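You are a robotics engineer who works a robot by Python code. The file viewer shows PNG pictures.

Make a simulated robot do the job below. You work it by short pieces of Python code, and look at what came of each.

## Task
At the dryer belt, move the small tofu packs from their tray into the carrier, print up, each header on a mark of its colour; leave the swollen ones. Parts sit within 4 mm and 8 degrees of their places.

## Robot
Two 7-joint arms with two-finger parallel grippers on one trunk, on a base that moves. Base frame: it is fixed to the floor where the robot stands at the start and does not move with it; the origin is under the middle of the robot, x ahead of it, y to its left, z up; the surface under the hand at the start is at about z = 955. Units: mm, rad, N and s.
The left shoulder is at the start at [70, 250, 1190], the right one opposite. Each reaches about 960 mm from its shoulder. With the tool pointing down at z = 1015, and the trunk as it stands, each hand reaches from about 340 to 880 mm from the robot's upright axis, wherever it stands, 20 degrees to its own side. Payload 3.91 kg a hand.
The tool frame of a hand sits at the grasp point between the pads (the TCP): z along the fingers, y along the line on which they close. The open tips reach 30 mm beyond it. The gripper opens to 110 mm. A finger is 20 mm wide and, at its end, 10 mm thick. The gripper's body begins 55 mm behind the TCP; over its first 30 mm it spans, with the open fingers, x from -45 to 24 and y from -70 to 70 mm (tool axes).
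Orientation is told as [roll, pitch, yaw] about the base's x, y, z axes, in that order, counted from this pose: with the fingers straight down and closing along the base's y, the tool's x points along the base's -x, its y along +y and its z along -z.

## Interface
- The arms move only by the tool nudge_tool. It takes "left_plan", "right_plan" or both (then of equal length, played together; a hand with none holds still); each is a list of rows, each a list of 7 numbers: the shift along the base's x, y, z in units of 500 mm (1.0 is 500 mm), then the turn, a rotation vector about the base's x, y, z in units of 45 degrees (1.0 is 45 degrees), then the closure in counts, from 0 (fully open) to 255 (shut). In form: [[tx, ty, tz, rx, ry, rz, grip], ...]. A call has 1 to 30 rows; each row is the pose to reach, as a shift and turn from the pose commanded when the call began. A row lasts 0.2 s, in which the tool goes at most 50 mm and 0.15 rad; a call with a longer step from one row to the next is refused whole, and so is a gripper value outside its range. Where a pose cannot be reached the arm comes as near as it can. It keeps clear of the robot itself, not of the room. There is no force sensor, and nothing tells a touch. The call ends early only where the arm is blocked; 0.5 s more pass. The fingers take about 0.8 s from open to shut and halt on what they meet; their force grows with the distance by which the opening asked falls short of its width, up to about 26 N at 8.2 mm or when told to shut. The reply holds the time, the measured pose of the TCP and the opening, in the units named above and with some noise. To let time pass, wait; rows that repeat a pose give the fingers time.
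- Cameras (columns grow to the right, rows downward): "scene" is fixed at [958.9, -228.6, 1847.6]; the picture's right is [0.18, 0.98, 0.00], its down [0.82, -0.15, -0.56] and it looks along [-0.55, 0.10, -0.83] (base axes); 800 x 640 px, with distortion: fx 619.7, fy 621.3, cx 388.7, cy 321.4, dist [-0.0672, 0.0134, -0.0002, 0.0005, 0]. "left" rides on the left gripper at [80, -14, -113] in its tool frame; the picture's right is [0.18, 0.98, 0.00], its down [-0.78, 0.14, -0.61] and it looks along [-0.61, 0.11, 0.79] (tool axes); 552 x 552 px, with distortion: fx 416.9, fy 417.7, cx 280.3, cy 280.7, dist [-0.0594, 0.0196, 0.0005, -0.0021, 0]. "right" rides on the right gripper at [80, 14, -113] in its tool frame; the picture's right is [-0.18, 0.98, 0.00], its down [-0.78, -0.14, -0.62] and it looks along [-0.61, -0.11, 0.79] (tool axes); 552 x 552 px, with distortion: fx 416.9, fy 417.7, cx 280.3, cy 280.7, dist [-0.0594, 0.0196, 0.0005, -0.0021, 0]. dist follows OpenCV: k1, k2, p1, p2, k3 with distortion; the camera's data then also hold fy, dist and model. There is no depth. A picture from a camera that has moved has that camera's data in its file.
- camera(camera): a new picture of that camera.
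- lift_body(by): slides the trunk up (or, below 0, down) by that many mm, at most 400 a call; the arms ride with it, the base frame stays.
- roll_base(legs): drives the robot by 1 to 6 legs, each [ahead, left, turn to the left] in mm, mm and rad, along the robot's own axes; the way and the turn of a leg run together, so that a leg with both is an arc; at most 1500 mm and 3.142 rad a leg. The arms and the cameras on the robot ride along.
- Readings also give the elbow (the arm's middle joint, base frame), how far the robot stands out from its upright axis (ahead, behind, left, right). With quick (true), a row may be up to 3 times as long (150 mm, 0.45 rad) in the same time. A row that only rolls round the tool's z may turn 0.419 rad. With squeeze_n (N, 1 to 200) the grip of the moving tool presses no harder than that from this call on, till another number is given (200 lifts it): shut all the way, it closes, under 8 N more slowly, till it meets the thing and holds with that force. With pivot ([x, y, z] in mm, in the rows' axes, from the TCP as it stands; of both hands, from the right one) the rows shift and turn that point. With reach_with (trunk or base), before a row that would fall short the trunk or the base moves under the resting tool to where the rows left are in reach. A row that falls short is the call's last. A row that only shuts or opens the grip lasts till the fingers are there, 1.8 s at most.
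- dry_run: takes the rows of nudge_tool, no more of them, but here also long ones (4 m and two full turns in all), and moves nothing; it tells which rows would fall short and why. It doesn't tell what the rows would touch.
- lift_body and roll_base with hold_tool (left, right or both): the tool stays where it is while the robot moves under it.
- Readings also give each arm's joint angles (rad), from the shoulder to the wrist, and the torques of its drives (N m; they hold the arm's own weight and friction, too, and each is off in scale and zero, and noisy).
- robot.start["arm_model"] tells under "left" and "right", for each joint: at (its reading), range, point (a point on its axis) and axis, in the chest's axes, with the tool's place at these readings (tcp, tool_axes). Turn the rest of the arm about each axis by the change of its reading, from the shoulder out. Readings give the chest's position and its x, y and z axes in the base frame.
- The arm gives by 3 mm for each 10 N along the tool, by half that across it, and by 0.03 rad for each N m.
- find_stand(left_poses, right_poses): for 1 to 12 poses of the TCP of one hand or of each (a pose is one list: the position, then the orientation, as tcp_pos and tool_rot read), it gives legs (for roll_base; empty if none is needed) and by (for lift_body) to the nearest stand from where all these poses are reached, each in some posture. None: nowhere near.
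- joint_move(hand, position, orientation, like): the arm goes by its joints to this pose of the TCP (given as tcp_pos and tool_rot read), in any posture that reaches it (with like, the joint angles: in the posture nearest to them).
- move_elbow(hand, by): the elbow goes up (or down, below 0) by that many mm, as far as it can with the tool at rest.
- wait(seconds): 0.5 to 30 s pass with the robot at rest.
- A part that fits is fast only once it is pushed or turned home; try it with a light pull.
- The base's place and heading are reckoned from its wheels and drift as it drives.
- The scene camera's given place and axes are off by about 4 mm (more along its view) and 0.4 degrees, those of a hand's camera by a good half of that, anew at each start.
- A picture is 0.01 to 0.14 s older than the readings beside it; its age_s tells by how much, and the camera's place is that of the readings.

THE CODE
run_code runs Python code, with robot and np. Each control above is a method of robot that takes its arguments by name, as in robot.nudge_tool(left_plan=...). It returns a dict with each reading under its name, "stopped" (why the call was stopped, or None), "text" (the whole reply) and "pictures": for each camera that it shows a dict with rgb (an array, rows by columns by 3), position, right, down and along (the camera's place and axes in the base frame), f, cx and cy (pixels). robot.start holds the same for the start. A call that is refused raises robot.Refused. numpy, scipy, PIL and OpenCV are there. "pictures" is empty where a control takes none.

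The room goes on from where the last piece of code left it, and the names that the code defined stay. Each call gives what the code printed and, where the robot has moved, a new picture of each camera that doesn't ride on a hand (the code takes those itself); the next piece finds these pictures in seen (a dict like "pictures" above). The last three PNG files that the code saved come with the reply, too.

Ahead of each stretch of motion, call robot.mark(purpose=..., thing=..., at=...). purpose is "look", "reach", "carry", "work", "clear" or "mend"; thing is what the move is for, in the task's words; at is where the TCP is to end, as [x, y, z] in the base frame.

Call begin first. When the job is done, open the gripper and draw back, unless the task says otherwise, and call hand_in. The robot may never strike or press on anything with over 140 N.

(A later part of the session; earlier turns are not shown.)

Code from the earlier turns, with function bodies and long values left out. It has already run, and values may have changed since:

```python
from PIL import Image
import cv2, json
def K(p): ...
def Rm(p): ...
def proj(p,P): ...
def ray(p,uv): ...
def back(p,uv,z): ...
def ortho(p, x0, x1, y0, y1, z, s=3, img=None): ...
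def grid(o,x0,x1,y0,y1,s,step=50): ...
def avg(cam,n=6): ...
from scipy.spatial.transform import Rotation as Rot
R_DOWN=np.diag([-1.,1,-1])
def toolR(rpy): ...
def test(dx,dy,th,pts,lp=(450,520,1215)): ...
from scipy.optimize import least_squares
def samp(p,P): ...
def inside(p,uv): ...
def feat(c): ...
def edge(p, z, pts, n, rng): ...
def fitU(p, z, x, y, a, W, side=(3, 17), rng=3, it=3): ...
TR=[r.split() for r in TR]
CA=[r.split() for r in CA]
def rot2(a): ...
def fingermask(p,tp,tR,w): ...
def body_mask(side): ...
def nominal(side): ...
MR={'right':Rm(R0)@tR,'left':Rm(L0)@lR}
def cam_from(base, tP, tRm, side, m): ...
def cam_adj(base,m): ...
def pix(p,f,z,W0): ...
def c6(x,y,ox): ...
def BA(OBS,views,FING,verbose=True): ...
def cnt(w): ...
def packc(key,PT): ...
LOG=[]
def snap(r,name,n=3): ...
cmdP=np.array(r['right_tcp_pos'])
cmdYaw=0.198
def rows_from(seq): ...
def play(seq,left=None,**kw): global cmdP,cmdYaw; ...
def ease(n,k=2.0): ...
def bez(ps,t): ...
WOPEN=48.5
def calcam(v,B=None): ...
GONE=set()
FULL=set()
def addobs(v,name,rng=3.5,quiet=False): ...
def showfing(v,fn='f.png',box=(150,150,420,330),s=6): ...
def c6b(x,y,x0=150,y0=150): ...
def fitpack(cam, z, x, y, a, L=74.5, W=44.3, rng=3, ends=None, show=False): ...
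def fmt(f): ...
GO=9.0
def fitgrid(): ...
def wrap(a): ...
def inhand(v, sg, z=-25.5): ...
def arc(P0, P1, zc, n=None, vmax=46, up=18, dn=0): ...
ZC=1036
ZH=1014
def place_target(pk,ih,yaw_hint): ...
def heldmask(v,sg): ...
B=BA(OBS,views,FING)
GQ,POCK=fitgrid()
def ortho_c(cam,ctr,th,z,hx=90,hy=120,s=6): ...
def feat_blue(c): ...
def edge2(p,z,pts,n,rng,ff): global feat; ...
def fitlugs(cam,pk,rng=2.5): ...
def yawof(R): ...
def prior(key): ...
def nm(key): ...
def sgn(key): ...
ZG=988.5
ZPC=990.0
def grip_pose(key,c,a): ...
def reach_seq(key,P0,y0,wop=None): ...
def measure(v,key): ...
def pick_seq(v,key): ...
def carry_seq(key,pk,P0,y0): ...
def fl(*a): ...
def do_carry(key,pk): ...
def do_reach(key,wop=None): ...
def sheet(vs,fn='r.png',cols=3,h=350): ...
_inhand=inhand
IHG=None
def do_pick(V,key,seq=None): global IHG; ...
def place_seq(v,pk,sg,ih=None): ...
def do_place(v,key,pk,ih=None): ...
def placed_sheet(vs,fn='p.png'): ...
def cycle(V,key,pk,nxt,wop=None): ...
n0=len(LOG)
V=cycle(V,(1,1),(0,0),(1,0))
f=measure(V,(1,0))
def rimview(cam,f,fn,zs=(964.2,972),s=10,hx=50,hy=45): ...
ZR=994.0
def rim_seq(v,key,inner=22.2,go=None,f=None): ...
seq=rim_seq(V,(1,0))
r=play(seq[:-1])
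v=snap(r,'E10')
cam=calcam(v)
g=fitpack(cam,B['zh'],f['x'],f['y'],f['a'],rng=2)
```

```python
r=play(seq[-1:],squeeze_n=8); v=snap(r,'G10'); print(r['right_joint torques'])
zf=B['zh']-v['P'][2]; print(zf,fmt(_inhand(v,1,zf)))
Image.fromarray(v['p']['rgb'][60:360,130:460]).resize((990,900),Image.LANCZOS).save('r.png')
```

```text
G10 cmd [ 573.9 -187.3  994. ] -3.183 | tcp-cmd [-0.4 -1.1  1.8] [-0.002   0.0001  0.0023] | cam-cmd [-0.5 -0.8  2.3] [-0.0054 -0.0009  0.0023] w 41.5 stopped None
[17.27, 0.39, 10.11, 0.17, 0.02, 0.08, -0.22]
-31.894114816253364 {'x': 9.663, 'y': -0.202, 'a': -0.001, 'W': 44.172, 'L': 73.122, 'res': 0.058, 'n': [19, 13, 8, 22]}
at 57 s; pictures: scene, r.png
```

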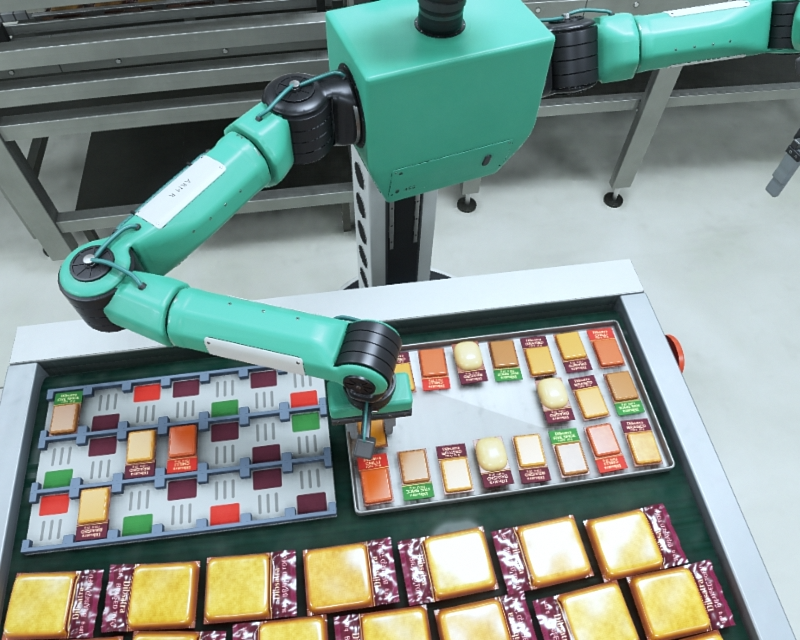

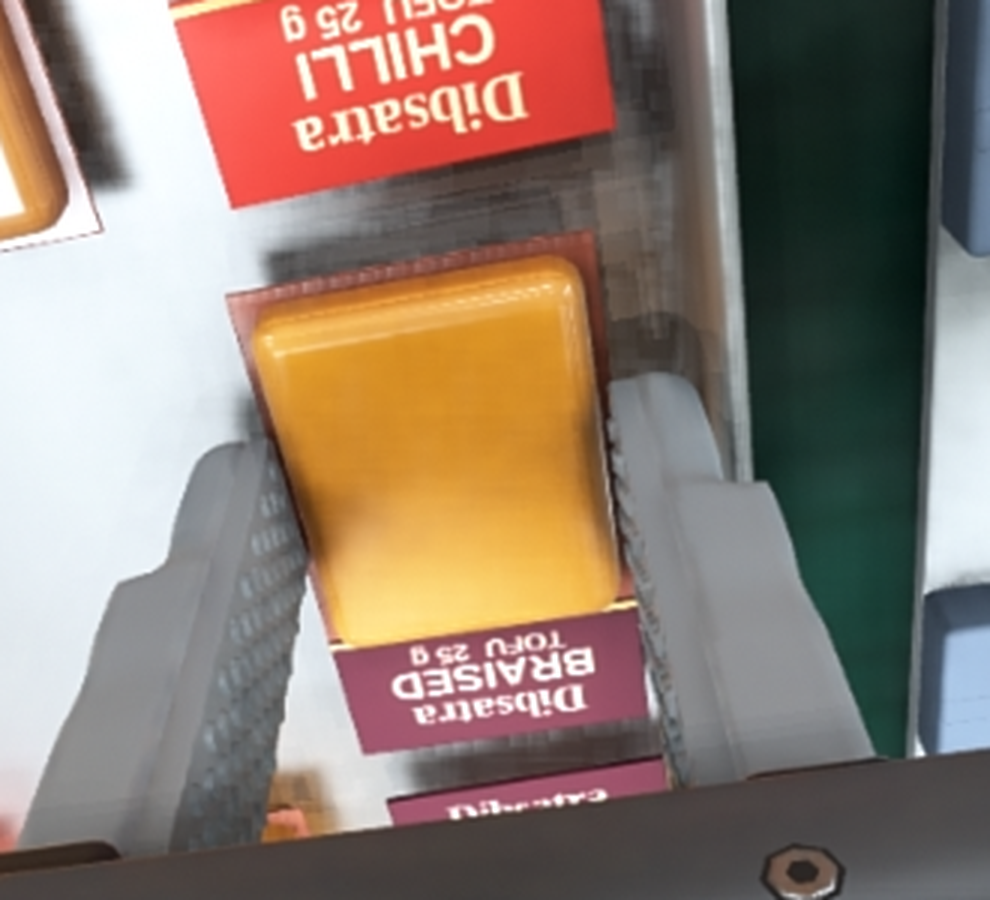

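```python
GONE.add((1,0))
def body_mask(side):
    m=np.zeros((552,552),np.uint8); cv2.fillConvexPoly(m,np.array([[0,360],[552,292],[552,552],[0,552]],np.int32),1); return m>0
def feat_tail(c): return 2*np.clip(c[...,0]-0.5*(c[...,1]+c[...,2]),-10,55)
def fitpack(cam,z,x,y,a,L=74.3,W=44.1,rng=3):
    for k in range(4):
        u=np.array([np.cos(a),np.sin(a)]); v=np.array([-u[1],u[0]]); c=np.array([x,y]); A=[];b=[];cn=[]
        for sg in(1,-1):
            e=c+sg*L/2*u; d3=np.r_[e,z]-cam['position']
            use=sg==1 or (d3[:2]@(sg*u))/-d3[2]<0.35
            s=np.linspace(-W/2+4,W/2-4,19); d,st,ok=edge2(cam,z,e+s[:,None]*v,sg*u,rng,feat if sg==1 else feat_tail); ok&=(st>5)&use
            if ok.mean()<.4: ok[:]=False
            A+=[[sg,0,-sg*si,0,.5] for si in s[ok]]; b+=list(d[ok]); cn.append(ok.sum())
        for sg in(1,-1):
            s=np.linspace(-L/2+3,L/2-2,34); pts=c+s[:,None]*u+sg*W/2*v
            d,st,ok=edge(cam,z,pts,sg*v,rng); d2,st2,ok2=edge2(cam,z,pts,sg*v,rng,feat_tail); bd=s<L/2-21
            d[bd],st[bd],ok[bd]=d2[bd],st2[bd],ok2[bd]; ok&=st>5
            d3=np.r_[c+sg*W/2*v,z]-cam['position']
            if (d3[:2]@(sg*v))/-d3[2]>0.3: ok&=s>L/2-19
            A+=[[0,sg,sg*si,.5,0] for si in s[ok]]; b+=list(d[ok]); cn.append(ok.sum())
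        if cn[0]+cn[1]<6 or min(cn[2:])<4: return None
        A=np.array(A+[[0,0,0,0,.5]]);b=np.array(b+[0])
        q=least_squares(lambda q:A@q-b,np.zeros(5),loss='soft_l1',f_scale=0.1).x
        x,y=c+q[0]*u+q[1]*v; a+=q[2]; rng=max(rng*.6,1.2)
    return dict(x=x,y=y,a=a,W=W+q[3],L=L+q[4],res=np.median(np.abs(A@q-b)),n=cn)
def byname(n): return [v for v in LOG if v['name']==n][-1]
for n,sg,z in(('G13',-1,-25.7),('G12',-1,-25.7),('G11',1,-25.7),('H00',1,-25.7),('G10',1,-31.6)): print(n,fmt(_inhand(byname(n),sg,z)))
for n,k in(('P13',(1,3)),('P12',(1,2)),('P11',(1,1)),('P10',(1,0))): measure(byname(n),k)
```

```text
G13 {'x': -8.6, 'y': -0.198, 'a': 3.141, 'W': 44.406, 'L': 74.3, 'res': 0.005, 'n': [19, 0, 20, 16]}
G12 {'x': -8.297, 'y': -0.114, 'a': 3.141, 'W': 44.184, 'L': 74.3, 'res': 0.006, 'n': [19, 0, 20, 16]}
G11 {'x': 8.658, 'y': -0.258, 'a': -0.002, 'W': 44.246, 'L': 74.463, 'res': 0.049, 'n': [19, 19, 7, 20]}
H00 {'x': 9.485, 'y': -0.341, 'a': -0.002, 'W': 44.204, 'L': 76.168, 'res': 0.069, 'n': [19, 19, 7, 20]}
G10 {'x': 8.547, 'y': -0.2, 'a': -0.001, 'W': 43.975, 'L': 74.791, 'res': 0.052, 'n': [19, 19, 9, 22]}
  pack (1, 3) {'x': 570.706, 'y': -18.053, 'a': -0.059, 'W': 43.935, 'L': 74.3, 'res': 0.089, 'n': [19, 0, 34, 34]} vs prior [-1.17 -0.47]
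  pack (1, 2) {'x': 568.841, 'y': -74.745, 'a': -0.034, 'W': 44.136, 'L': 74.3, 'res': 0.079, 'n': [19, 0, 34, 20]} vs prior [-1.35 -0.94]
  pack (1, 1) {'x': 566.626, 'y': -134.423, 'a': 3.158, 'W': 44.1, 'L': 74.581, 'res': 0.059, 'n': [19, 19, 34, 34]} vs prior [-0.62 -0.72]
  pack (1, 0) {'x': 565.306, 'y': -189.908, 'a': 3.101, 'W': 44.063, 'L': 74.707, 'res': 0.075, 'n': [19, 19, 34, 34]} vs prior [-0.25 -0.  ]
at 57 s; pictures: none, as the robot has not moved
```

```python
fitpack.__defaults__=(74.6,44.1,3)
HOLD={}
def note_grip(v,key):
    zf=B['zh']-v['P'][2]; zf=0.5*zf+0.5*(B['zh']-cmdP[2]-1.6)
    ih=_inhand(v,sgn(key),zf); print('  at grip',fmt(ih))
    HOLD.update(v=v,ih=ih,zf=zf,dz=cmdP[2]-ZG,sg=sgn(key)); GONE.add(key)
    assert ih and abs(ih['W']-44.1)<.6 and abs(ih['L']-74.6)<.8 and abs(abs(ih['x'])-GO)<1.8 and abs(ih['y'])<.8,'outline in hand?'
def slip(v):
    ih=HOLD['ih']; c=np.array([ih['x']+HOLD['sg']*27.5,ih['y']]); o=[]
    for w,hx,hy in((HOLD['v'],7,18),(v,10,21)):
        cam=cam_from(w['p'],np.zeros(3),R_DOWN,'right',B['mount']); o.append(ortho_c(cam,c,0,HOLD['zf'],hx,hy,6)[...,1].astype(np.float32))
    m=cv2.matchTemplate(o[1],o[0],cv2.TM_CCOEFF_NORMED); i,j=np.unravel_index(m.argmax(),m.shape)
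    return np.array([i-18,j-18])/6,m.max()
def heldmask(v,sg):
    cam=cam_from(v['p'],np.zeros(3),R_DOWN,'right',B['mount']); m=np.zeros((552,552),np.uint8)
    pts=np.array([[sg*GO+x,y,HOLD['zf']+z] for x in(-39.5,39.5) for y in(-23.5,23.5) for z in(-2,5)])
    cv2.fillConvexPoly(m,cv2.convexHull(proj(cam,pts).astype(np.int32)),1); v['p']['mask']=v['p']['mask']|(m>0)
def do_pick(V,key,seq=None):
    if seq is None: seq,G=pick_seq(V,key)
    r=play(seq,squeeze_n=8); v=snap(r,'G%d%d'%key,2)
    assert not r['stopped'] and 40.5<v['w']<42.6 and v['P'][2]-cmdP[2]<3.2, 'grip?'
    note_grip(v,key); return v
def do_carry(key,pk):
    assert TR[key[0]][key[1]]==CA[pk[0]][pk[1]] and pk not in FULL
    T,yw=place_target(pk,HOLD['ih'],-np.pi); assert abs(yw+np.pi)<.2; dz=HOLD['dz']; y0=cmdYaw
    pts,fr=arc(cmdP,[*(T-[-0.2,-0.8]),ZH+dz],ZC+dz)
    seq=[(p_,y0+(yw-y0)*f_,255) for p_,f_ in zip(pts,fr)]
    robot.mark(purpose='carry',thing=nm(key),at=fl(*T,991+dz))
    r=play(seq); v=snap(r,'H%d%d'%pk); assert not r['stopped'] and 40.5<v['w']<42.6; return v
def place_seq(v,pk,sg,ih=None):
    heldmask(v,sg); cam=calcam(v); lg=fitlugs(cam,pk); ih=HOLD['ih']; sl,q=slip(v)
    print('  slip',sl.round(2),round(float(q),2),'lugs',lg)
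    assert np.abs(sl).max()<.6 and q>.7,'slipped?'
    assert lg and np.abs(lg['sh']).max()<2.0
    th=GQ[2]+(0 if CA[pk[0]][pk[1]][1]=='F' else np.pi); ya=yawof(v['R'])
    dy=wrap(th-ih['a']-ya); assert abs(dy)<.08
    T=lg['c']-rot2(ya+dy)@np.array([ih['x'],ih['y']]); d=T-v['P'][:2]
    print('  shift',d.round(2),round(dy,4)); assert np.abs(d).max()<4
    xy=cmdP[:2]+d; z=ZPC+HOLD['dz']; yw=cmdYaw+dy*0.7
    return [([*xy,cmdP[2]-7],yw,255),([*xy,z+7],yw,255),([*xy,z+2],yw,255),([*xy,z],yw,255),([*xy,z],yw,cnt(WOPEN))]
n0=len(LOG)
note_grip(byname('G10'),(1,0))
v=do_carry((1,0),(1,1)); do_place(v,(1,0),(1,1)); V=do_reach((0,2))
V=cycle(V,(0,2),(0,6),(0,1)); measure(V,(0,1))
placed_sheet(LOG[n0:])
```

```text
at grip {'x': 8.587, 'y': -0.208, 'a': -0.001, 'W': 44.016, 'L': 74.807, 'res': 0.09, 'n': [19, 19, 9, 22]}
H11 cmd [ 560.5 -594.9 1019.5] -3.174 | tcp-cmd [-1.4 -2.  -0.4] [0.0001 0.002  0.0022] | cam-cmd [-0.5 -2.9  2.4] [-0.0005  0.0012  0.0022] w 41.5 stopped None
  slip [0. 0.] 1.0 lugs {'c': array([ 550.3052, -594.5228]), 'sh': array([-1.4,  0.6]), 'n': (37, 45), 'mad': (0.5, 0.2)}
  shift [-0.64  2.3 ] -0.0022
D11 cmd [ 559.8 -592.6  995.5] -3.176 | tcp-cmd [-0.3 -1.8  1. ] [0.0001 0.004  0.0037] | cam-cmd [-1.1 -1.7  1. ] [-0.0002  0.0028  0.0048] w 48.5 stopped None
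  dz 1.7 t 62.7
P02 cmd [ 478.1  -71.1 1014. ] -3.224 | tcp-cmd [ 0.6 -0.8  0.6] [ 0.0007 -0.0041  0.0014] | cam-cmd [-0.3 -0.6 -0.3] [-0.0006 -0.007   0.0031] w 48.5 stopped None
  pack (0, 2) {'x': 486.194, 'y': -72.686, 'a': -0.076, 'W': 43.69, 'L': 74.6, 'res': 0.105, 'n': [19, 0, 34, 19]} vs prior [-0.05 -0.85]
  shift [-1.  -0.2] 0.0037
G02 cmd [477.1 -71.3 988.5] -3.221 | tcp-cmd [ 0.3 -1.5  1.1] [-0.003   0.0002 -0.0006] | cam-cmd [-0.6 -1.7  0.6] [-0.0026 -0.0019  0.0012] w 41.4 stopped None
  at grip {'x': -8.488, 'y': -0.112, 'a': 3.146, 'W': 44.025, 'L': 74.6, 'res': 0.028, 'n': [19, 0, 21, 16]}
H06 cmd [ 471.  -281.8 1014. ] -3.18 | tcp-cmd [ 1.3 -2.   2.1] [ 0.001  -0.001   0.0008] | cam-cmd [-0.2 -1.4  1.8] [ 0.0014 -0.0017  0.0002] w 41.3 stopped None
  slip [0. 0.] 0.99 lugs {'c': array([ 479.154 , -284.0813]), 'sh': array([-0.1, -1.3]), 'n': (21, 19), 'mad': (0.1, 0.1)}
  shift [-0.88 -0.37] -0.0005
D06 cmd [ 470.1 -282.1  990. ] -3.18 | tcp-cmd [-0.7 -0.6  1.5] [ 0.001  -0.001   0.0001] | cam-cmd [-1.2 -1.4  1.4] [ 0.0017 -0.0003  0.0011] w 48.3 stopped None
  dz 2.0 t 73.4
P01 cmd [ 493.5 -129.7 1014. ] -3.175 | tcp-cmd [ 0.2 -1.1  1.6] [-0.0019  0.0021  0.0028] | cam-cmd [ 0.1 -0.7  1.7] [-0.0019  0.0004  0.0021] w 48.3 stopped None
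  pack (0, 1) {'x': 482.805, 'y': -129.393, 'a': 3.122, 'W': 43.914, 'L': 75.037, 'res': 0.097, 'n': [19, 19, 34, 34]} vs prior [-0.92 -0.02]
at 76 s; pictures: scene, p.png
```

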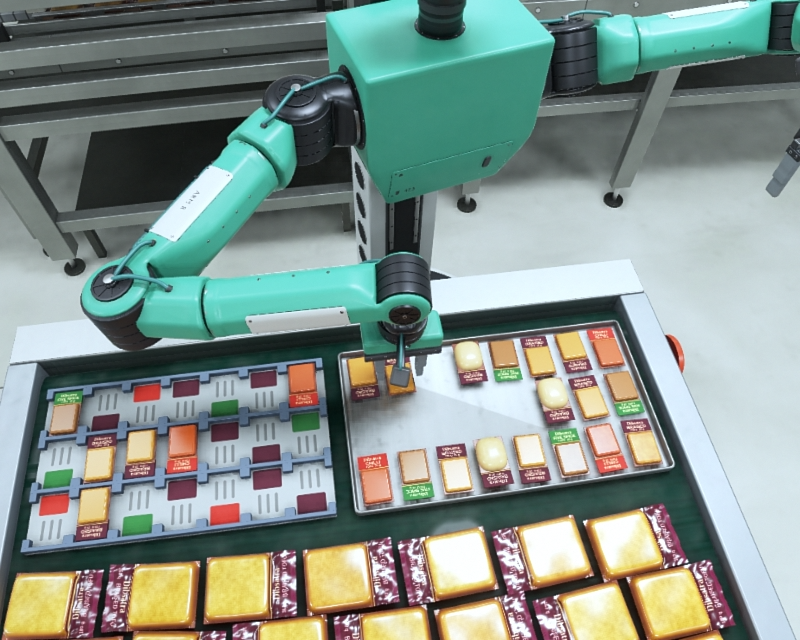

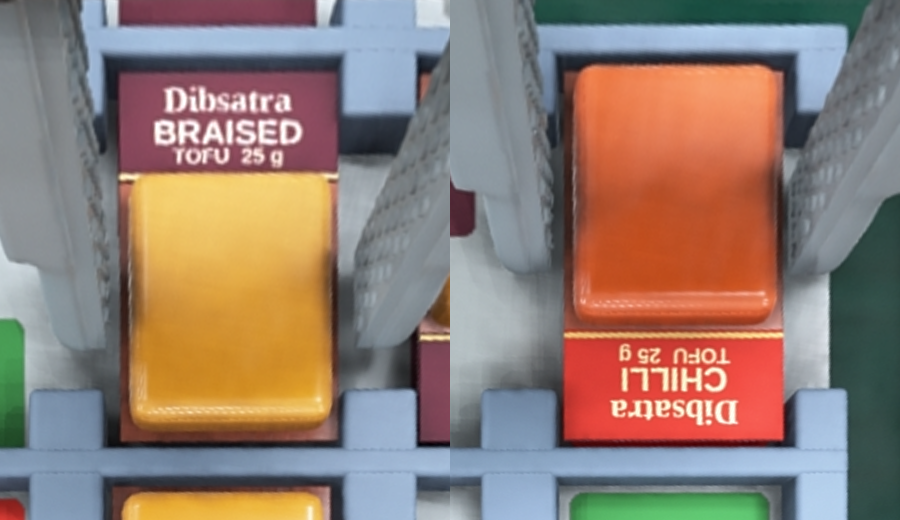

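```python
def reach_seq(key,P0,y0,wop=None):
    c,a=prior(key); G,yw=grip_pose(key,c+[-0.7,-0.4],a)
    if key[1] in(0,7): G=G+(1 if key[1]==0 else -1)*np.array([0,2.3])
    pts,fr=arc(P0,[*(G-[-0.3,-1.0]),ZH],ZC-4)
    return [(p_,y0+(yw-y0)*f_,cnt(WOPEN)) for p_,f_ in zip(pts,fr)],G
def rimgap(v,key,f):
    cam=calcam(v); G,yw=grip_pose(key,np.array([f['x'],f['y']]),f['a']); s=-1 if key[1]==0 else 1
    u=rot2(yw+np.pi)@[1.,0]; w=rot2(yw+np.pi)@[0,1.]*s
    t=np.linspace(-5,90,40); d,st,ok=edge2(cam,972,G+t[:,None]*u+36*w,w,4,lambda c:c[...,0]); ok&=st>10
    q=least_squares(lambda q:q[0]+q[1]*t[ok]-d[ok],[0,0],loss='soft_l1',f_scale=.1).x
    print('  rim outer edge',round(36+q[0],2),'slope',round(q[1],3),'n',ok.sum()); return 36+q[0],q[1]*s
rimgap(byname('P10'),(1,0),measure(byname('P10'),(1,0)))
n0=len(LOG)
V=cycle(V,(0,1),(0,3),(0,0)); f=measure(V,(0,0)); rimgap(V,(0,0),f)
placed_sheet(LOG[n0:]); rimview(calcam(V),f,'o1.png',zs=(972,),s=8)
```

```text
pack (1, 0) {'x': 565.299, 'y': -189.906, 'a': 3.101, 'W': 44.063, 'L': 74.73, 'res': 0.067, 'n': [19, 19, 34, 34]} vs prior [-0.25 -0.  ]
  rim outer edge 35.63 slope -0.008 n 23
  pack (0, 1) {'x': 482.805, 'y': -129.393, 'a': 3.122, 'W': 43.914, 'L': 75.037, 'res': 0.097, 'n': [19, 19, 34, 34]} vs prior [-0.92 -0.02]
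  shift [-1.86  1.04] 0.0114
G01 cmd [ 491.7 -128.6  988.5] -3.166 | tcp-cmd [-0.1 -2.1  0.5] [-0.0051 -0.0029  0.0036] | cam-cmd [-0.8 -2.3  1.7] [-0.0062 -0.0058  0.0025] w 41.9 stopped None
  at grip {'x': 7.87, 'y': -0.155, 'a': -0.0, 'W': 44.079, 'L': 74.938, 'res': 0.063, 'n': [19, 19, 8, 20]}
H03 cmd [ 481.  -468.1 1014. ] -3.175 | tcp-cmd [-1.   0.3  2. ] [0.0011 0.004  0.0042] | cam-cmd [-0.7 -1.   1.7] [-0.0001  0.0043  0.0047] w 41.9 stopped None
  slip [0. 0.] 1.0 lugs {'c': array([ 472.0207, -467.3914]), 'sh': array([-1. ,  1.1]), 'n': (43, 43), 'mad': (0.2, 0.2)}
  shift [-0.29  0.64] -0.0045
D03 cmd [ 480.8 -467.5  990. ] -3.178 | tcp-cmd [-1.4 -0.6  1.3] [-0.0021 -0.0019 -0.0017] | cam-cmd [-0.5 -0.4  1.9] [-0.0027 -0.0052 -0.0013] w 48.4 stopped None
  dz 1.1 t 83.6
P00 cmd [ 472.7 -184.5 1014. ] -3.137 | tcp-cmd [-0.1 -2.6  1.5] [-0.      0.001   0.0006] | cam-cmd [-0.1 -2.4  1.7] [ 0.0012 -0.0004  0.0011] w 48.4 stopped None
  pack (0, 0) {'x': 481.551, 'y': -188.748, 'a': -0.006, 'W': 43.97, 'L': 74.6, 'res': 0.062, 'n': [19, 0, 34, 20]} vs prior [-0.59 -1.44]
  rim outer edge 35.3 slope 0.027 n 23
at 87 s; pictures: scene, p.png, o1.png
```

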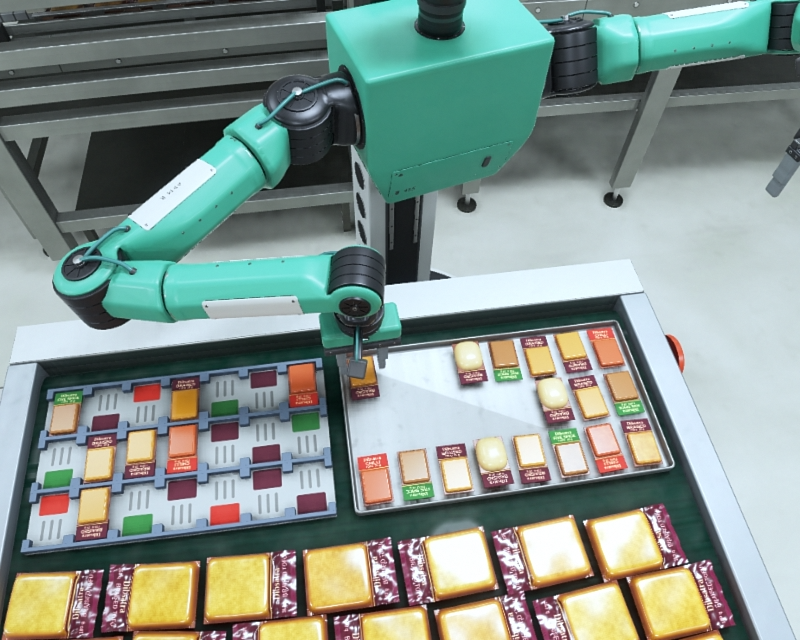

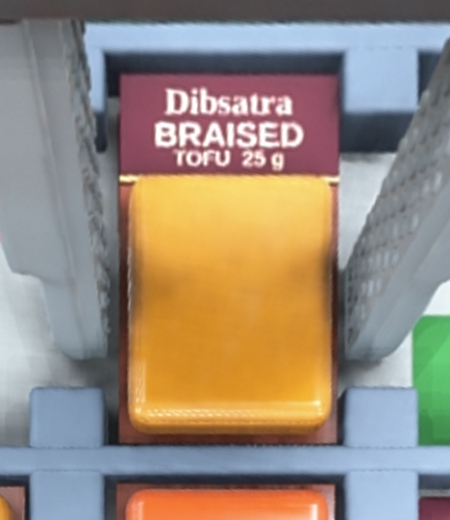

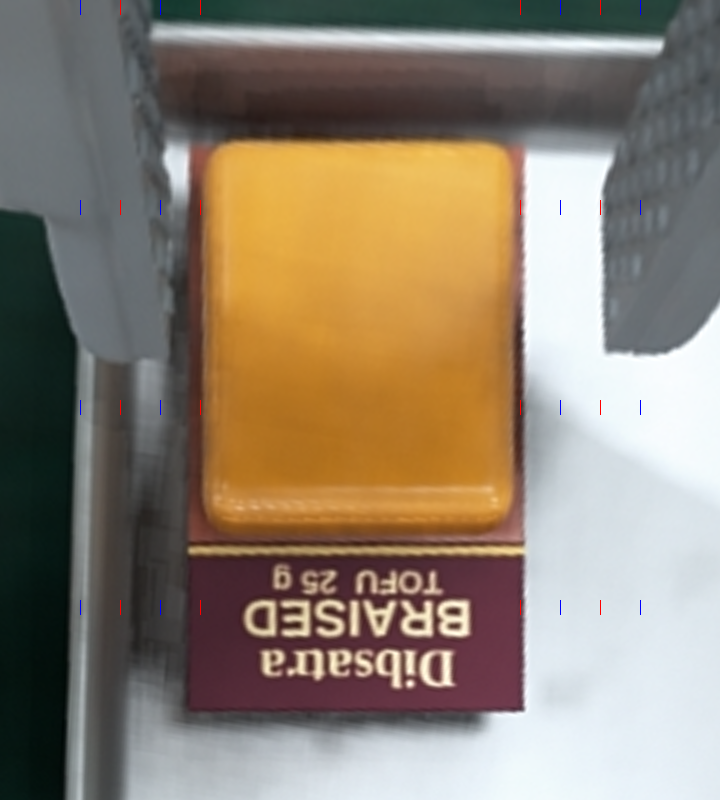

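```python
def rim_pick(V,key):
    f=measure(V,key); ro,sl=rimgap(V,key,f); gap=ro-2.6-21
    assert gap-20*abs(sl)>10.5,('narrow',gap,sl)
    inner=min(21+(gap-10)/2,V['w']/2); print('  inner',round(inner,2))
    seq=rim_seq(V,key,inner,f=f); r=play(seq[:-1]); dz=r['right_tcp_pos'][2]-cmdP[2]
    assert not r['stopped'] and dz<3.3,('stands high',dz)
    return do_pick(V,key,seq[-1:])
n0=len(LOG)
rim_pick(V,(0,0)); v=do_carry((0,0),(0,1)); do_place(v,(0,0),(0,1)); V=do_reach((2,2))
V=cycle(V,(2,2),(2,3),(2,1)); measure(V,(2,1))
placed_sheet(LOG[n0:])
```

```text
pack (0, 0) {'x': 481.551, 'y': -188.748, 'a': -0.006, 'W': 43.97, 'L': 74.6, 'res': 0.062, 'n': [19, 0, 34, 20]} vs prior [-0.59 -1.44]
  rim outer edge 35.3 slope 0.027 n 23
  inner 21.85
  shift [-0.06  0.64] -0.0123
Traceback (most recent call last):
  File "code32", line 10, in <module>
    rim_pick(V,(0,0)); v=do_carry((0,0),(0,1)); do_place(v,(0,0),(0,1)); V=do_reach((2,2))
    ~~~~~~~~^^^^^^^^^
  File "code32", line 7, in rim_pick
    assert not r['stopped'] and dz<3.3,('stands high',dz)
           ^^^^^^^^^^^^^^^^^^^^^^^^^^^
AssertionError: ('stands high', np.float64(8.399999999999977))
at 88 s; pictures: scene
```

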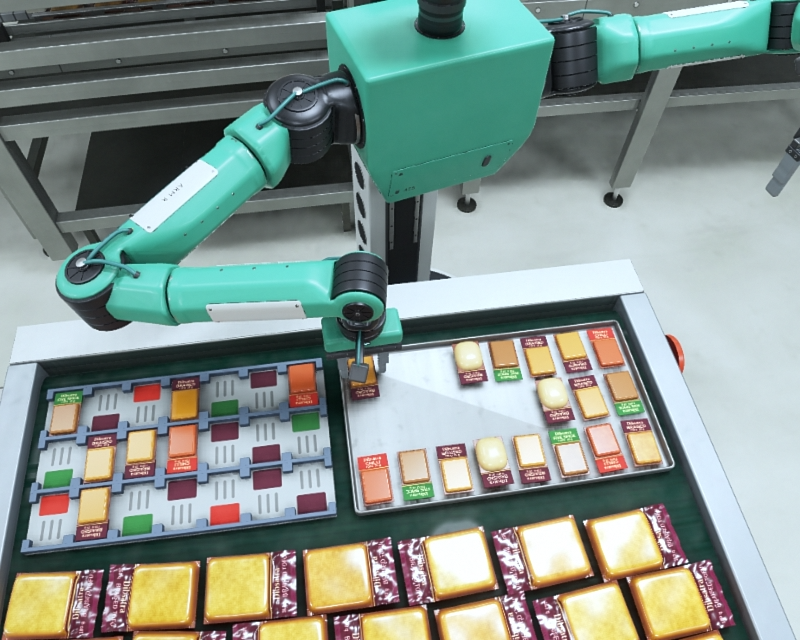

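```python
def snap_cam(name,w):
    p=avg('right',3); Rc=Rm(p).T@MR['right']; Pc=p['position']-Rc@nominal('right')
    v=dict(p=p,side='right',P=Pc,R=Rc,Pc=Pc,Rc=Rc,w=w,cmd=cmdP.copy(),name=name); p['mask']=fingermask(p,Pc,Rc,w)|body_mask('right')
    print(Pc-cmdP,Rot.from_matrix(Rc@R_DOWN@Rot.from_euler('z',-cmdYaw).as_matrix()).as_rotvec()); LOG.append(v); return v
v=snap_cam('E00',48.4); g=measure(v,(0,0)); rimgap(v,(0,0),g)
tip=v['P']+v['R']@np.array([0,0,30.]); print('pack from tips',rot2(-g['a'])@(np.array([g['x'],g['y']])-tip[:2]),tip)
Image.fromarray(v['p']['rgb'][60:360,130:460]).resize((1320,1200),Image.LANCZOS).save('r.png')
```

```text
[-1.5684 -1.2439  9.5743] [-0.016  -0.0027  0.0042]
  pack (0, 0) {'x': 480.011, 'y': -187.758, 'a': -0.002, 'W': 44.383, 'L': 74.6, 'res': 0.057, 'n': [19, 0, 30, 17]} vs prior [-2.13 -0.45]
  rim outer edge 35.48 slope 0.028 n 21
pack from tips [ 8.8205 -2.2013] [ 471.1955 -185.5386  973.5783]
at 88 s; pictures: r.png
```

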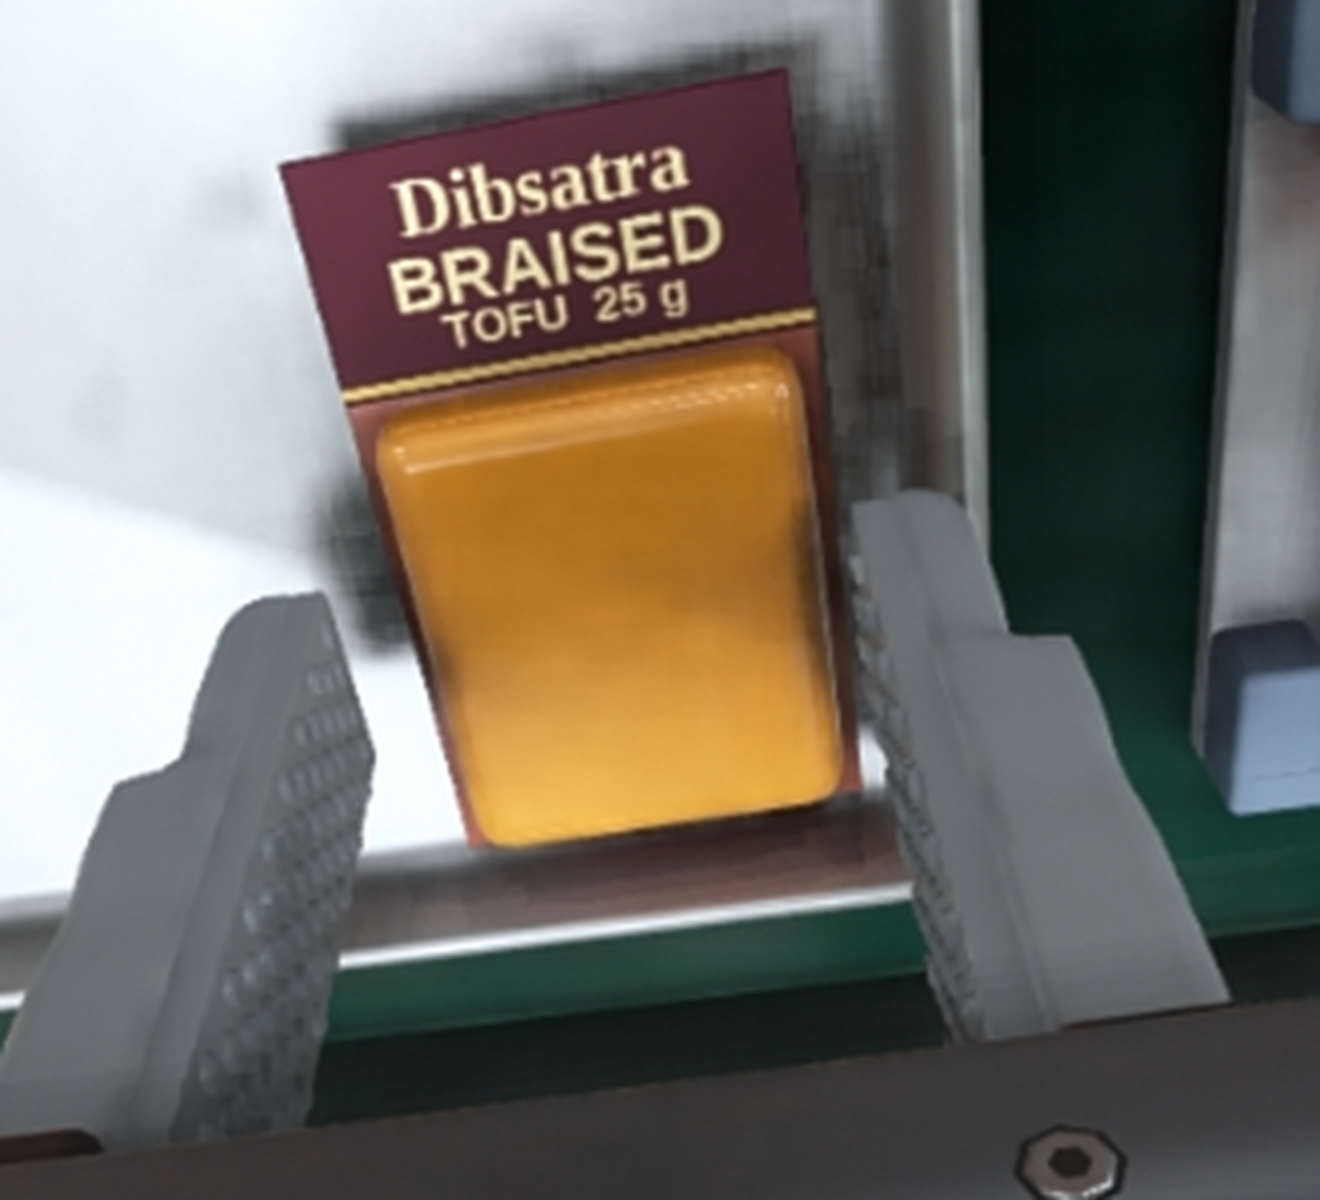

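```python
ZD=997.9
def drag_seq(key,G,yw,w,dist=6.0,first=True):
    # G: commanded xy that would centre the fingers on the pack
    s=1 if key[1]==0 else -1; side=rot2(yw+np.pi)@np.array([0,1.])*s; g=cnt(WOPEN)
    A=G+side*(w/2-14); Bq=A+side*dist; C=G+side*(dist-0.5)
    return [([*A,ZD+6],yw,g),([*A,ZD+1],yw,g),([*A,ZD],yw,g),([*(A+Bq)/2,ZD],yw,g),([*Bq,ZD],yw,g),([*Bq,ZD+5],yw,g),([*(C*.8+Bq*.2),ZD+9],yw,g),([*C,ZD+9],yw,g)]
key=(0,0); f=measure(V,key); G,yw=grip_pose(key,np.array([f['x'],f['y']]),f['a'])
Gc=V['cmd'][:2]+G-V['P'][:2]
robot.mark(purpose='mend',thing=nm(key),at=fl(G[0],G[1]+5.5,1008))
seq=[([*cmdP[:2],1004],cmdYaw,cnt(WOPEN))]+drag_seq(key,Gc,cmdYaw,48.4)
r=play(seq); v=snap(r,'S00')
def measure2(v,key,shift):
    cam=calcam(v); c,a=prior(key); best=None
    for k in(1,.5,0):
        f=fitpack(cam,B['zh'],*(c+np.array([-.6,-.5+shift*k])),a,rng=2.5)
        if f and abs(f['W']-44.1)<.7 and f['res']<.2: best=f;break
    print('  pack',key,fmt(best),'vs prior',best and (np.array([best['x'],best['y']])-c).round(2)); return best
g=measure2(v,key,5.5); rimgap(v,key,g)
Image.fromarray(v['p']['rgb'][60:360,130:460]).resize((990,900),Image.LANCZOS).save('r.png')
```

```text
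pack (0, 0) {'x': 481.551, 'y': -188.748, 'a': -0.006, 'W': 43.97, 'L': 74.6, 'res': 0.062, 'n': [19, 0, 34, 20]} vs prior [-0.59 -1.44]
S00 cmd [ 472.7 -180.7 1006.9] -3.146 | tcp-cmd [ 0.1 -1.6  0.5] [-0.001   0.002   0.0022] | cam-cmd [-0.7 -1.5  1.1] [0.0011 0.0012 0.0031] w 48.6 stopped None
  pack (0, 0) {'x': 480.734, 'y': -181.046, 'a': -0.01, 'W': 44.047, 'L': 74.6, 'res': 0.028, 'n': [19, 0, 20, 34]} vs prior [-1.41  6.26]
  rim outer edge 33.47 slope 0.033 n 8
at 90 s; pictures: scene, r.png
```

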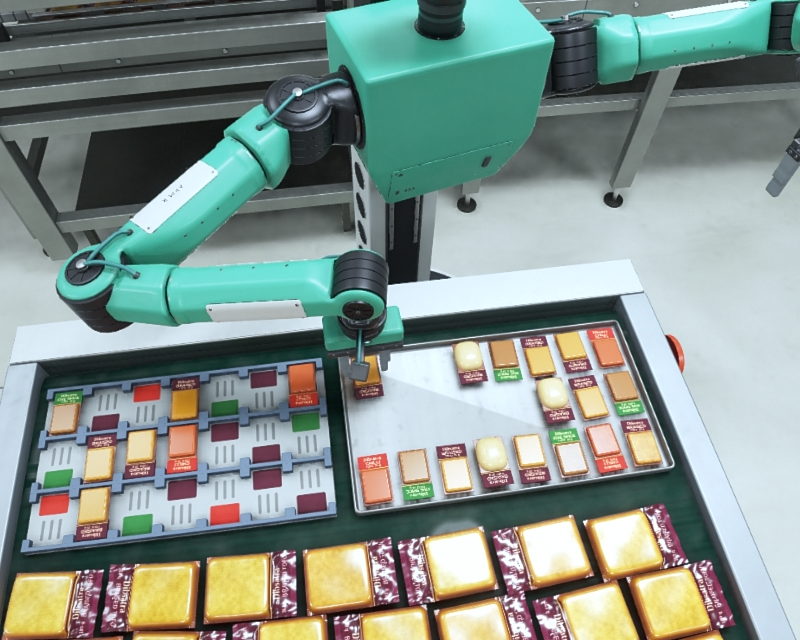

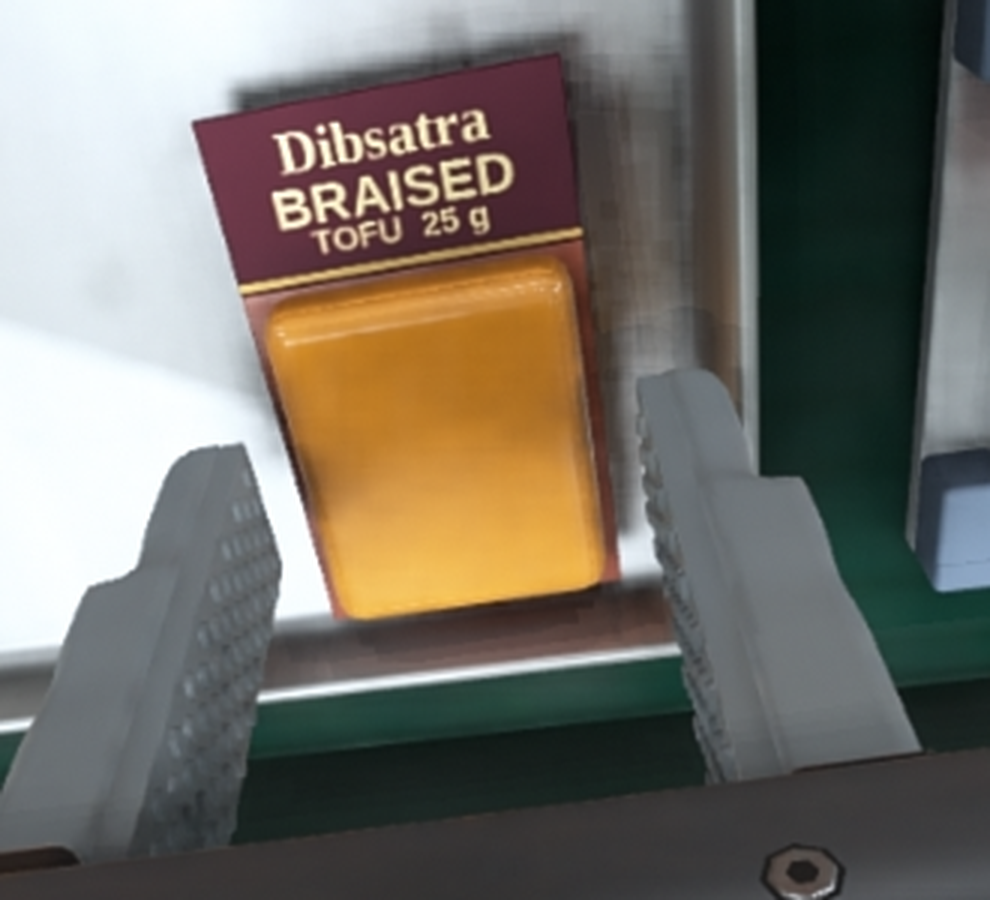

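```python
def pick_seq(v,key,f=None):
    f=f or measure(v,key); G,yw=grip_pose(key,np.array([f['x'],f['y']]),f['a'])
    d=G-v['P'][:2]; dy=wrap(yw-yawof(v['R'])); print('  shift',d.round(2),round(dy,4)); assert np.abs(d).max()<5 and abs(dy)<.08
    xy=cmdP[:2]+d; yw=cmdYaw+dy*.8; g=cnt(WOPEN)
    z0=max(cmdP[2]-7,1004)
    return [([*xy,z0],yw,g),([*xy,ZG+8],yw,g),([*xy,ZG+2],yw,g),([*xy,ZG],yw,g),([*xy,ZG],yw,255)],G
n0=len(LOG)
seq,G=pick_seq(v,key,g); robot.mark(purpose='reach',thing=nm(key),at=fl(*G,990))
do_pick(v,key,seq); v=do_carry((0,0),(0,1)); do_place(v,(0,0),(0,1)); V=do_reach((2,2))
V=cycle(V,(2,2),(2,3),(2,1)); measure(V,(2,1))
placed_sheet(LOG[n0:])
```

```text
shift [-0.66  1.26] -0.0074
G00 cmd [ 472.  -179.4  988.5] -3.152 | tcp-cmd [-1.5 -1.   0.8] [-0.002  -0.001  -0.0029] | cam-cmd [-0.7 -1.   1.3] [-0.0023 -0.0019 -0.0007] w 41.6 stopped None
  at grip {'x': -9.93, 'y': -0.088, 'a': 3.146, 'W': 44.086, 'L': 74.6, 'res': 0.045, 'n': [19, 0, 21, 17]}
H01 cmd [ 459.  -591.3 1014. ] -3.18 | tcp-cmd [-0.  -0.8  0.8] [-0.0008  0.004   0.0016] | cam-cmd [-0.4 -1.6  1.6] [-0.0014  0.0038  0.0036] w 41.6 stopped None
  slip [0. 0.] 0.99 lugs {'c': array([ 467.9036, -591.4208]), 'sh': array([-0.9,  0.9]), 'n': (40, 27), 'mad': (0.3, 0.5)}
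  shift [-0.82  1.37] -0.0026
D01 cmd [ 458.2 -589.9  990. ] -3.182 | tcp-cmd [ 0.1 -1.   1.7] [-0.0029  0.0031  0.0014] | cam-cmd [-1.1 -1.1  0.7] [-0.0019 -0.0015  0.0037] w 48.5 stopped None
  dz 1.7 t 97.4
P22 cmd [ 662.   -77.1 1014. ] -3.2 | tcp-cmd [-1.  -0.   0.7] [ 0.0039 -0.0012  0.0026] | cam-cmd [-0.9 -1.7  0.3] [ 0.0003 -0.0034  0.0051] w 48.5 stopped None
  pack (2, 2) {'x': 653.021, 'y': -77.478, 'a': 3.095, 'W': 43.943, 'L': 74.349, 'res': 0.08, 'n': [19, 14, 18, 34]} vs prior [-0.38 -0.34]
  shift [0.99 0.02] 0.0077
G22 cmd [663.  -77.  988.5] -3.194 | tcp-cmd [-1.6 -0.1  1.3] [-0.0029  0.0012 -0.0035] | cam-cmd [-1.  -1.1  1.2] [-0.0035  0.0001 -0.0024] w 41.4 stopped None
  at grip {'x': 9.934, 'y': -0.26, 'a': -0.004, 'W': 44.432, 'L': 75.081, 'res': 0.056, 'n': [19, 18, 7, 20]}
H23 cmd [ 648.9 -473.9 1014. ] -3.172 | tcp-cmd [-1.1 -0.1  1.3] [0.0021 0.0029 0.0003] | cam-cmd [-0.9 -1.1  0.9] [0.0007 0.0016 0.0012] w 41.5 stopped None
  slip [0. 0.] 1.0 lugs {'c': array([ 637.6706, -475.1749]), 'sh': array([-1.1 , -1.05]), 'n': (55, 49), 'mad': (0.3, 0.7)}
  shift [-0.33 -1.22] -0.0008
D23 cmd [ 648.6 -475.1  990. ] -3.172 | tcp-cmd [-0.3 -0.7  1.1] [0.0021 0.0029 0.0009] | cam-cmd [-0.4 -1.4 -0.3] [0.0023 0.0021 0.0026] w 48.5 stopped None
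  dz 0.7 t 108.9
P21 cmd [ 643.3 -134.4 1014. ] -3.181 | tcp-cmd [-0.5 -1.6  0.7] [-0.0028  0.0051 -0.0002] | cam-cmd [-0.2  0.1  1.3] [-0.0008  0.0029  0.0013] w 48.5 stopped None
  pack (2, 1) {'x': 654.104, 'y': -136.177, 'a': -0.038, 'W': 44.288, 'L': 74.6, 'res': 0.094, 'n': [16, 0, 32, 20]} vs prior [ 1.38 -0.78]
at 112 s; pictures: scene, p.png
```

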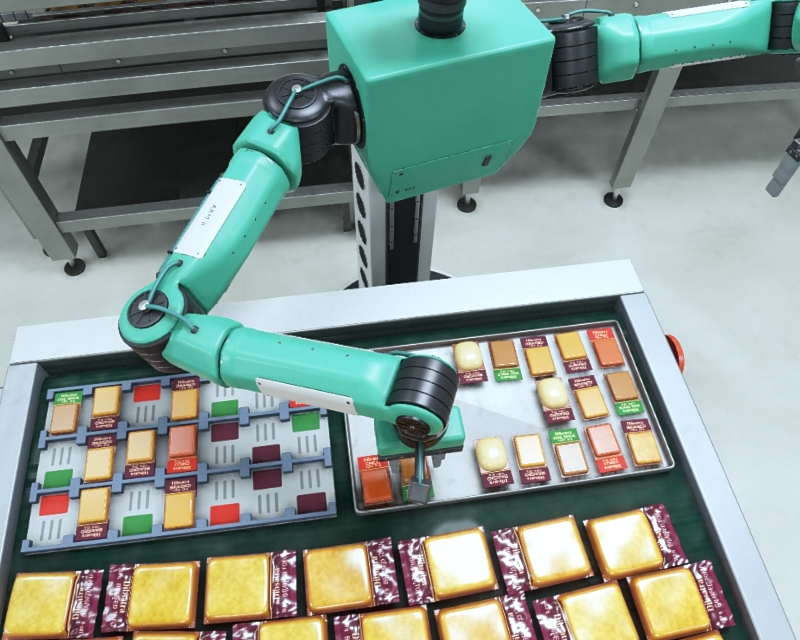

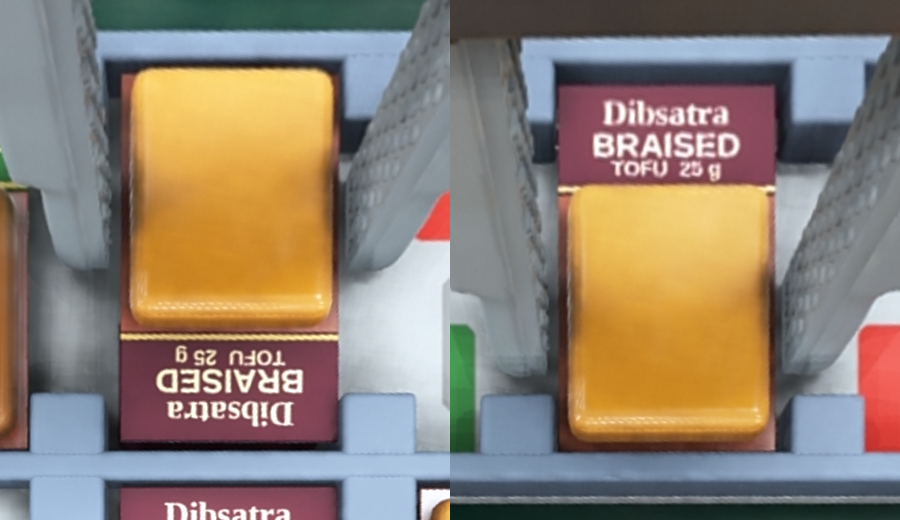

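```python
def lugparts(cam,pk,rng=2.5,dz=9):
    z=B['zm']+dz; th=GQ[2]; u=np.array([np.cos(th),np.sin(th)]); v=np.array([-u[1],u[0]]); out=[]
    for i in(pk[0]-.5,pk[0]+.5):
        for j in np.arange(pk[1]-1.5,pk[1]+2):
            if j<-.6 or j>6.6: continue
            c=GQ[:2]+u*GQ[3]*i+v*GQ[4]*j; dc=c-cam['position'][:2]; h=cam['position'][2]-z
            def add(kind,pts,n,sg):
                d,st,ok=edge2(cam,z,pts,n,rng,feat_blue); ok&=st>5
                if ok.sum()>=5 and np.std(d[ok])<.3: out.append((kind,sg,sg*np.median(d[ok]),((pts.mean(0)-cam['position'][:2])@n*sg)/h))
            for sx in(1,-1):
                if (i<0 and sx<0) or (i>2 and sx>0): continue
                if (dc+sx*14.5*u)@u*sx>3 and 0<j<6: add('e',c+sx*14.5*u+np.linspace(-5,5,8)[:,None]*v,sx*u,sx)
                if dc@u*sx>3 and j<6 and j<pk[1]+1: add('w',c+sx*2.5*u+np.linspace(14,48,8)[:,None]*v,sx*u,sx)
                for sy in(1,-1):
                    if (j<0 and sy<0) or (j>6 and sy>0): continue
                    if (dc+sy*7.1*v)@v*sy>-3: add('y',c+sy*7.1*v+(sx*np.linspace(5,12.5,8))[:,None]*u,sy*v,sy)
    return out
for v in LOG:
    if v['name'][0] in 'HD':
        pk=(int(v['name'][1]),int(v['name'][2])); o=lugparts(calcam(v),pk)
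        print(v['name'],(v['P']-v['cmd']).round(1),'x:',' '.join('%s%.1f(%.1f)'%(k,d,s) for k,sg,d,s in o if k!='y'),'| y:',' '.join('%.1f(%.1f)'%(d,s) for k,sg,d,s in o if k=='y'))
```

```text
H12 [-0.8 -1.1  0.6] x: e-0.6(-0.8) e-0.4(-0.8) e-0.5(-0.3) w-1.0(-0.2) e-0.5(-0.3) e-0.6(-0.3) | y: -0.4(-0.5) -0.4(-0.1) -0.3(-0.1) 0.7(0.3) 1.2(0.3)
D12 [-1.  -0.9  1.6] x: w-1.1(-0.8) w-0.6(-0.2) e-0.2(-0.3) w-1.9(-0.2) e-0.3(-0.3) w-2.1(-0.2) | y: -1.0(-0.6) -0.9(-0.2) -0.8(-0.2) 0.4(0.4) 0.9(0.4)
H21 [ 0.1 -1.   0.8] x: w-0.1(-0.2) e0.4(-0.3) e0.3(-0.3) | y: -0.5(0.7) -1.0(-0.1)
D21 [-0.7 -1.4  1.6] x: w-1.7(-0.8) w-0.8(-0.2) e-0.5(-0.3) w-2.0(-0.2) e-0.6(-0.3) | y: -1.3(-0.2)
H00 [-0.2 -0.8  0.1] x: w-1.5(-0.3) e-0.5(-0.4) | y: 0.4(0.3) 0.5(0.3) -0.2(0.7)
D00 [-0.5 -1.3 -0.1] x: w-1.5(-0.4) w-1.6(-0.4) e-0.8(-0.4) | y: -0.4(0.4) -0.3(0.4)
H11 [-0.9 -2.4  1. ] x: e-0.3(-0.4) w-2.4(-0.3) e-1.6(-0.4) | y: 0.6(0.7) 0.0(0.7) -1.2(-0.1) 0.2(0.3) 0.8(0.3) 1.1(0.7) 0.6(0.7)
D11 [-0.7 -1.8  1. ] x: e-0.9(-0.4) w-2.4(-0.3) e-1.0(-0.4) w-2.2(-0.3) e-1.4(-0.4) | y: 0.4(0.8) -1.1(-0.2) -0.2(0.4) 0.4(0.4) -0.1(0.8)
H06 [ 0.5 -1.7  1.9] x: e0.1(-0.3) w-0.5(-0.2) e-0.1(-0.3) | y: -1.3(-0.1) -1.3(-0.1)
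D06 [-1.  -1.   1.5] x: w-1.4(-0.2) e-1.1(-0.3) | y: -0.8(-0.2) -0.9(-0.2)
H03 [-0.9 -0.3  1.9] x: e-0.7(-0.4) w-1.3(-0.3) e-0.8(-0.4) e-1.0(-0.4) | y: -1.1(-0.5) -1.1(-0.1) -0.3(-0.1) 1.1(0.3) 1.3(0.3) 1.2(0.7) 1.1(0.7)
D03 [-0.9 -0.5  1.6] x: w-1.7(-0.3) e-1.3(-0.4) w-2.0(-0.3) e-1.3(-0.4) e-1.4(-0.4) | y: -1.9(-0.2) -1.1(-0.2) 0.4(0.4) 0.6(0.4)
H01 [-0.2 -1.2  1.2] x: w-1.3(-0.2) e-0.5(-0.3) w-1.1(-0.2) w-0.9(-0.2) e-0.7(-0.3) | y: 1.5(0.7) -1.1(-0.1) -1.4(-0.1) 0.9(0.3) 0.0(0.3)
D01 [-0.5 -1.1  1.2] x: w-1.2(-0.2) e-0.4(-0.3) e-0.2(-0.3) w-0.6(-0.2) | y: 1.0(0.8) -1.1(-0.2) -1.3(-0.2) 0.5(0.4) -0.2(0.4)
H23 [-1.  -0.6  1.1] x: e-1.1(-0.4) e-0.8(-0.4) w-1.4(-0.3) w-1.1(-0.3) e-0.8(-0.4) | y: -1.7(-0.5) -1.7(-0.5) 1.0(0.7) -1.8(-0.5) -1.0(-0.1) 0.0(0.3) 0.1(0.7)
D23 [-0.3 -1.   0.4] x: e0.1(-0.5) w-0.3(-0.4) e0.2(-0.5) | y: -1.0(-0.6) -0.9(-0.2) -0.6(0.4)
at 112 s; pictures: none, as the robot has not moved
```

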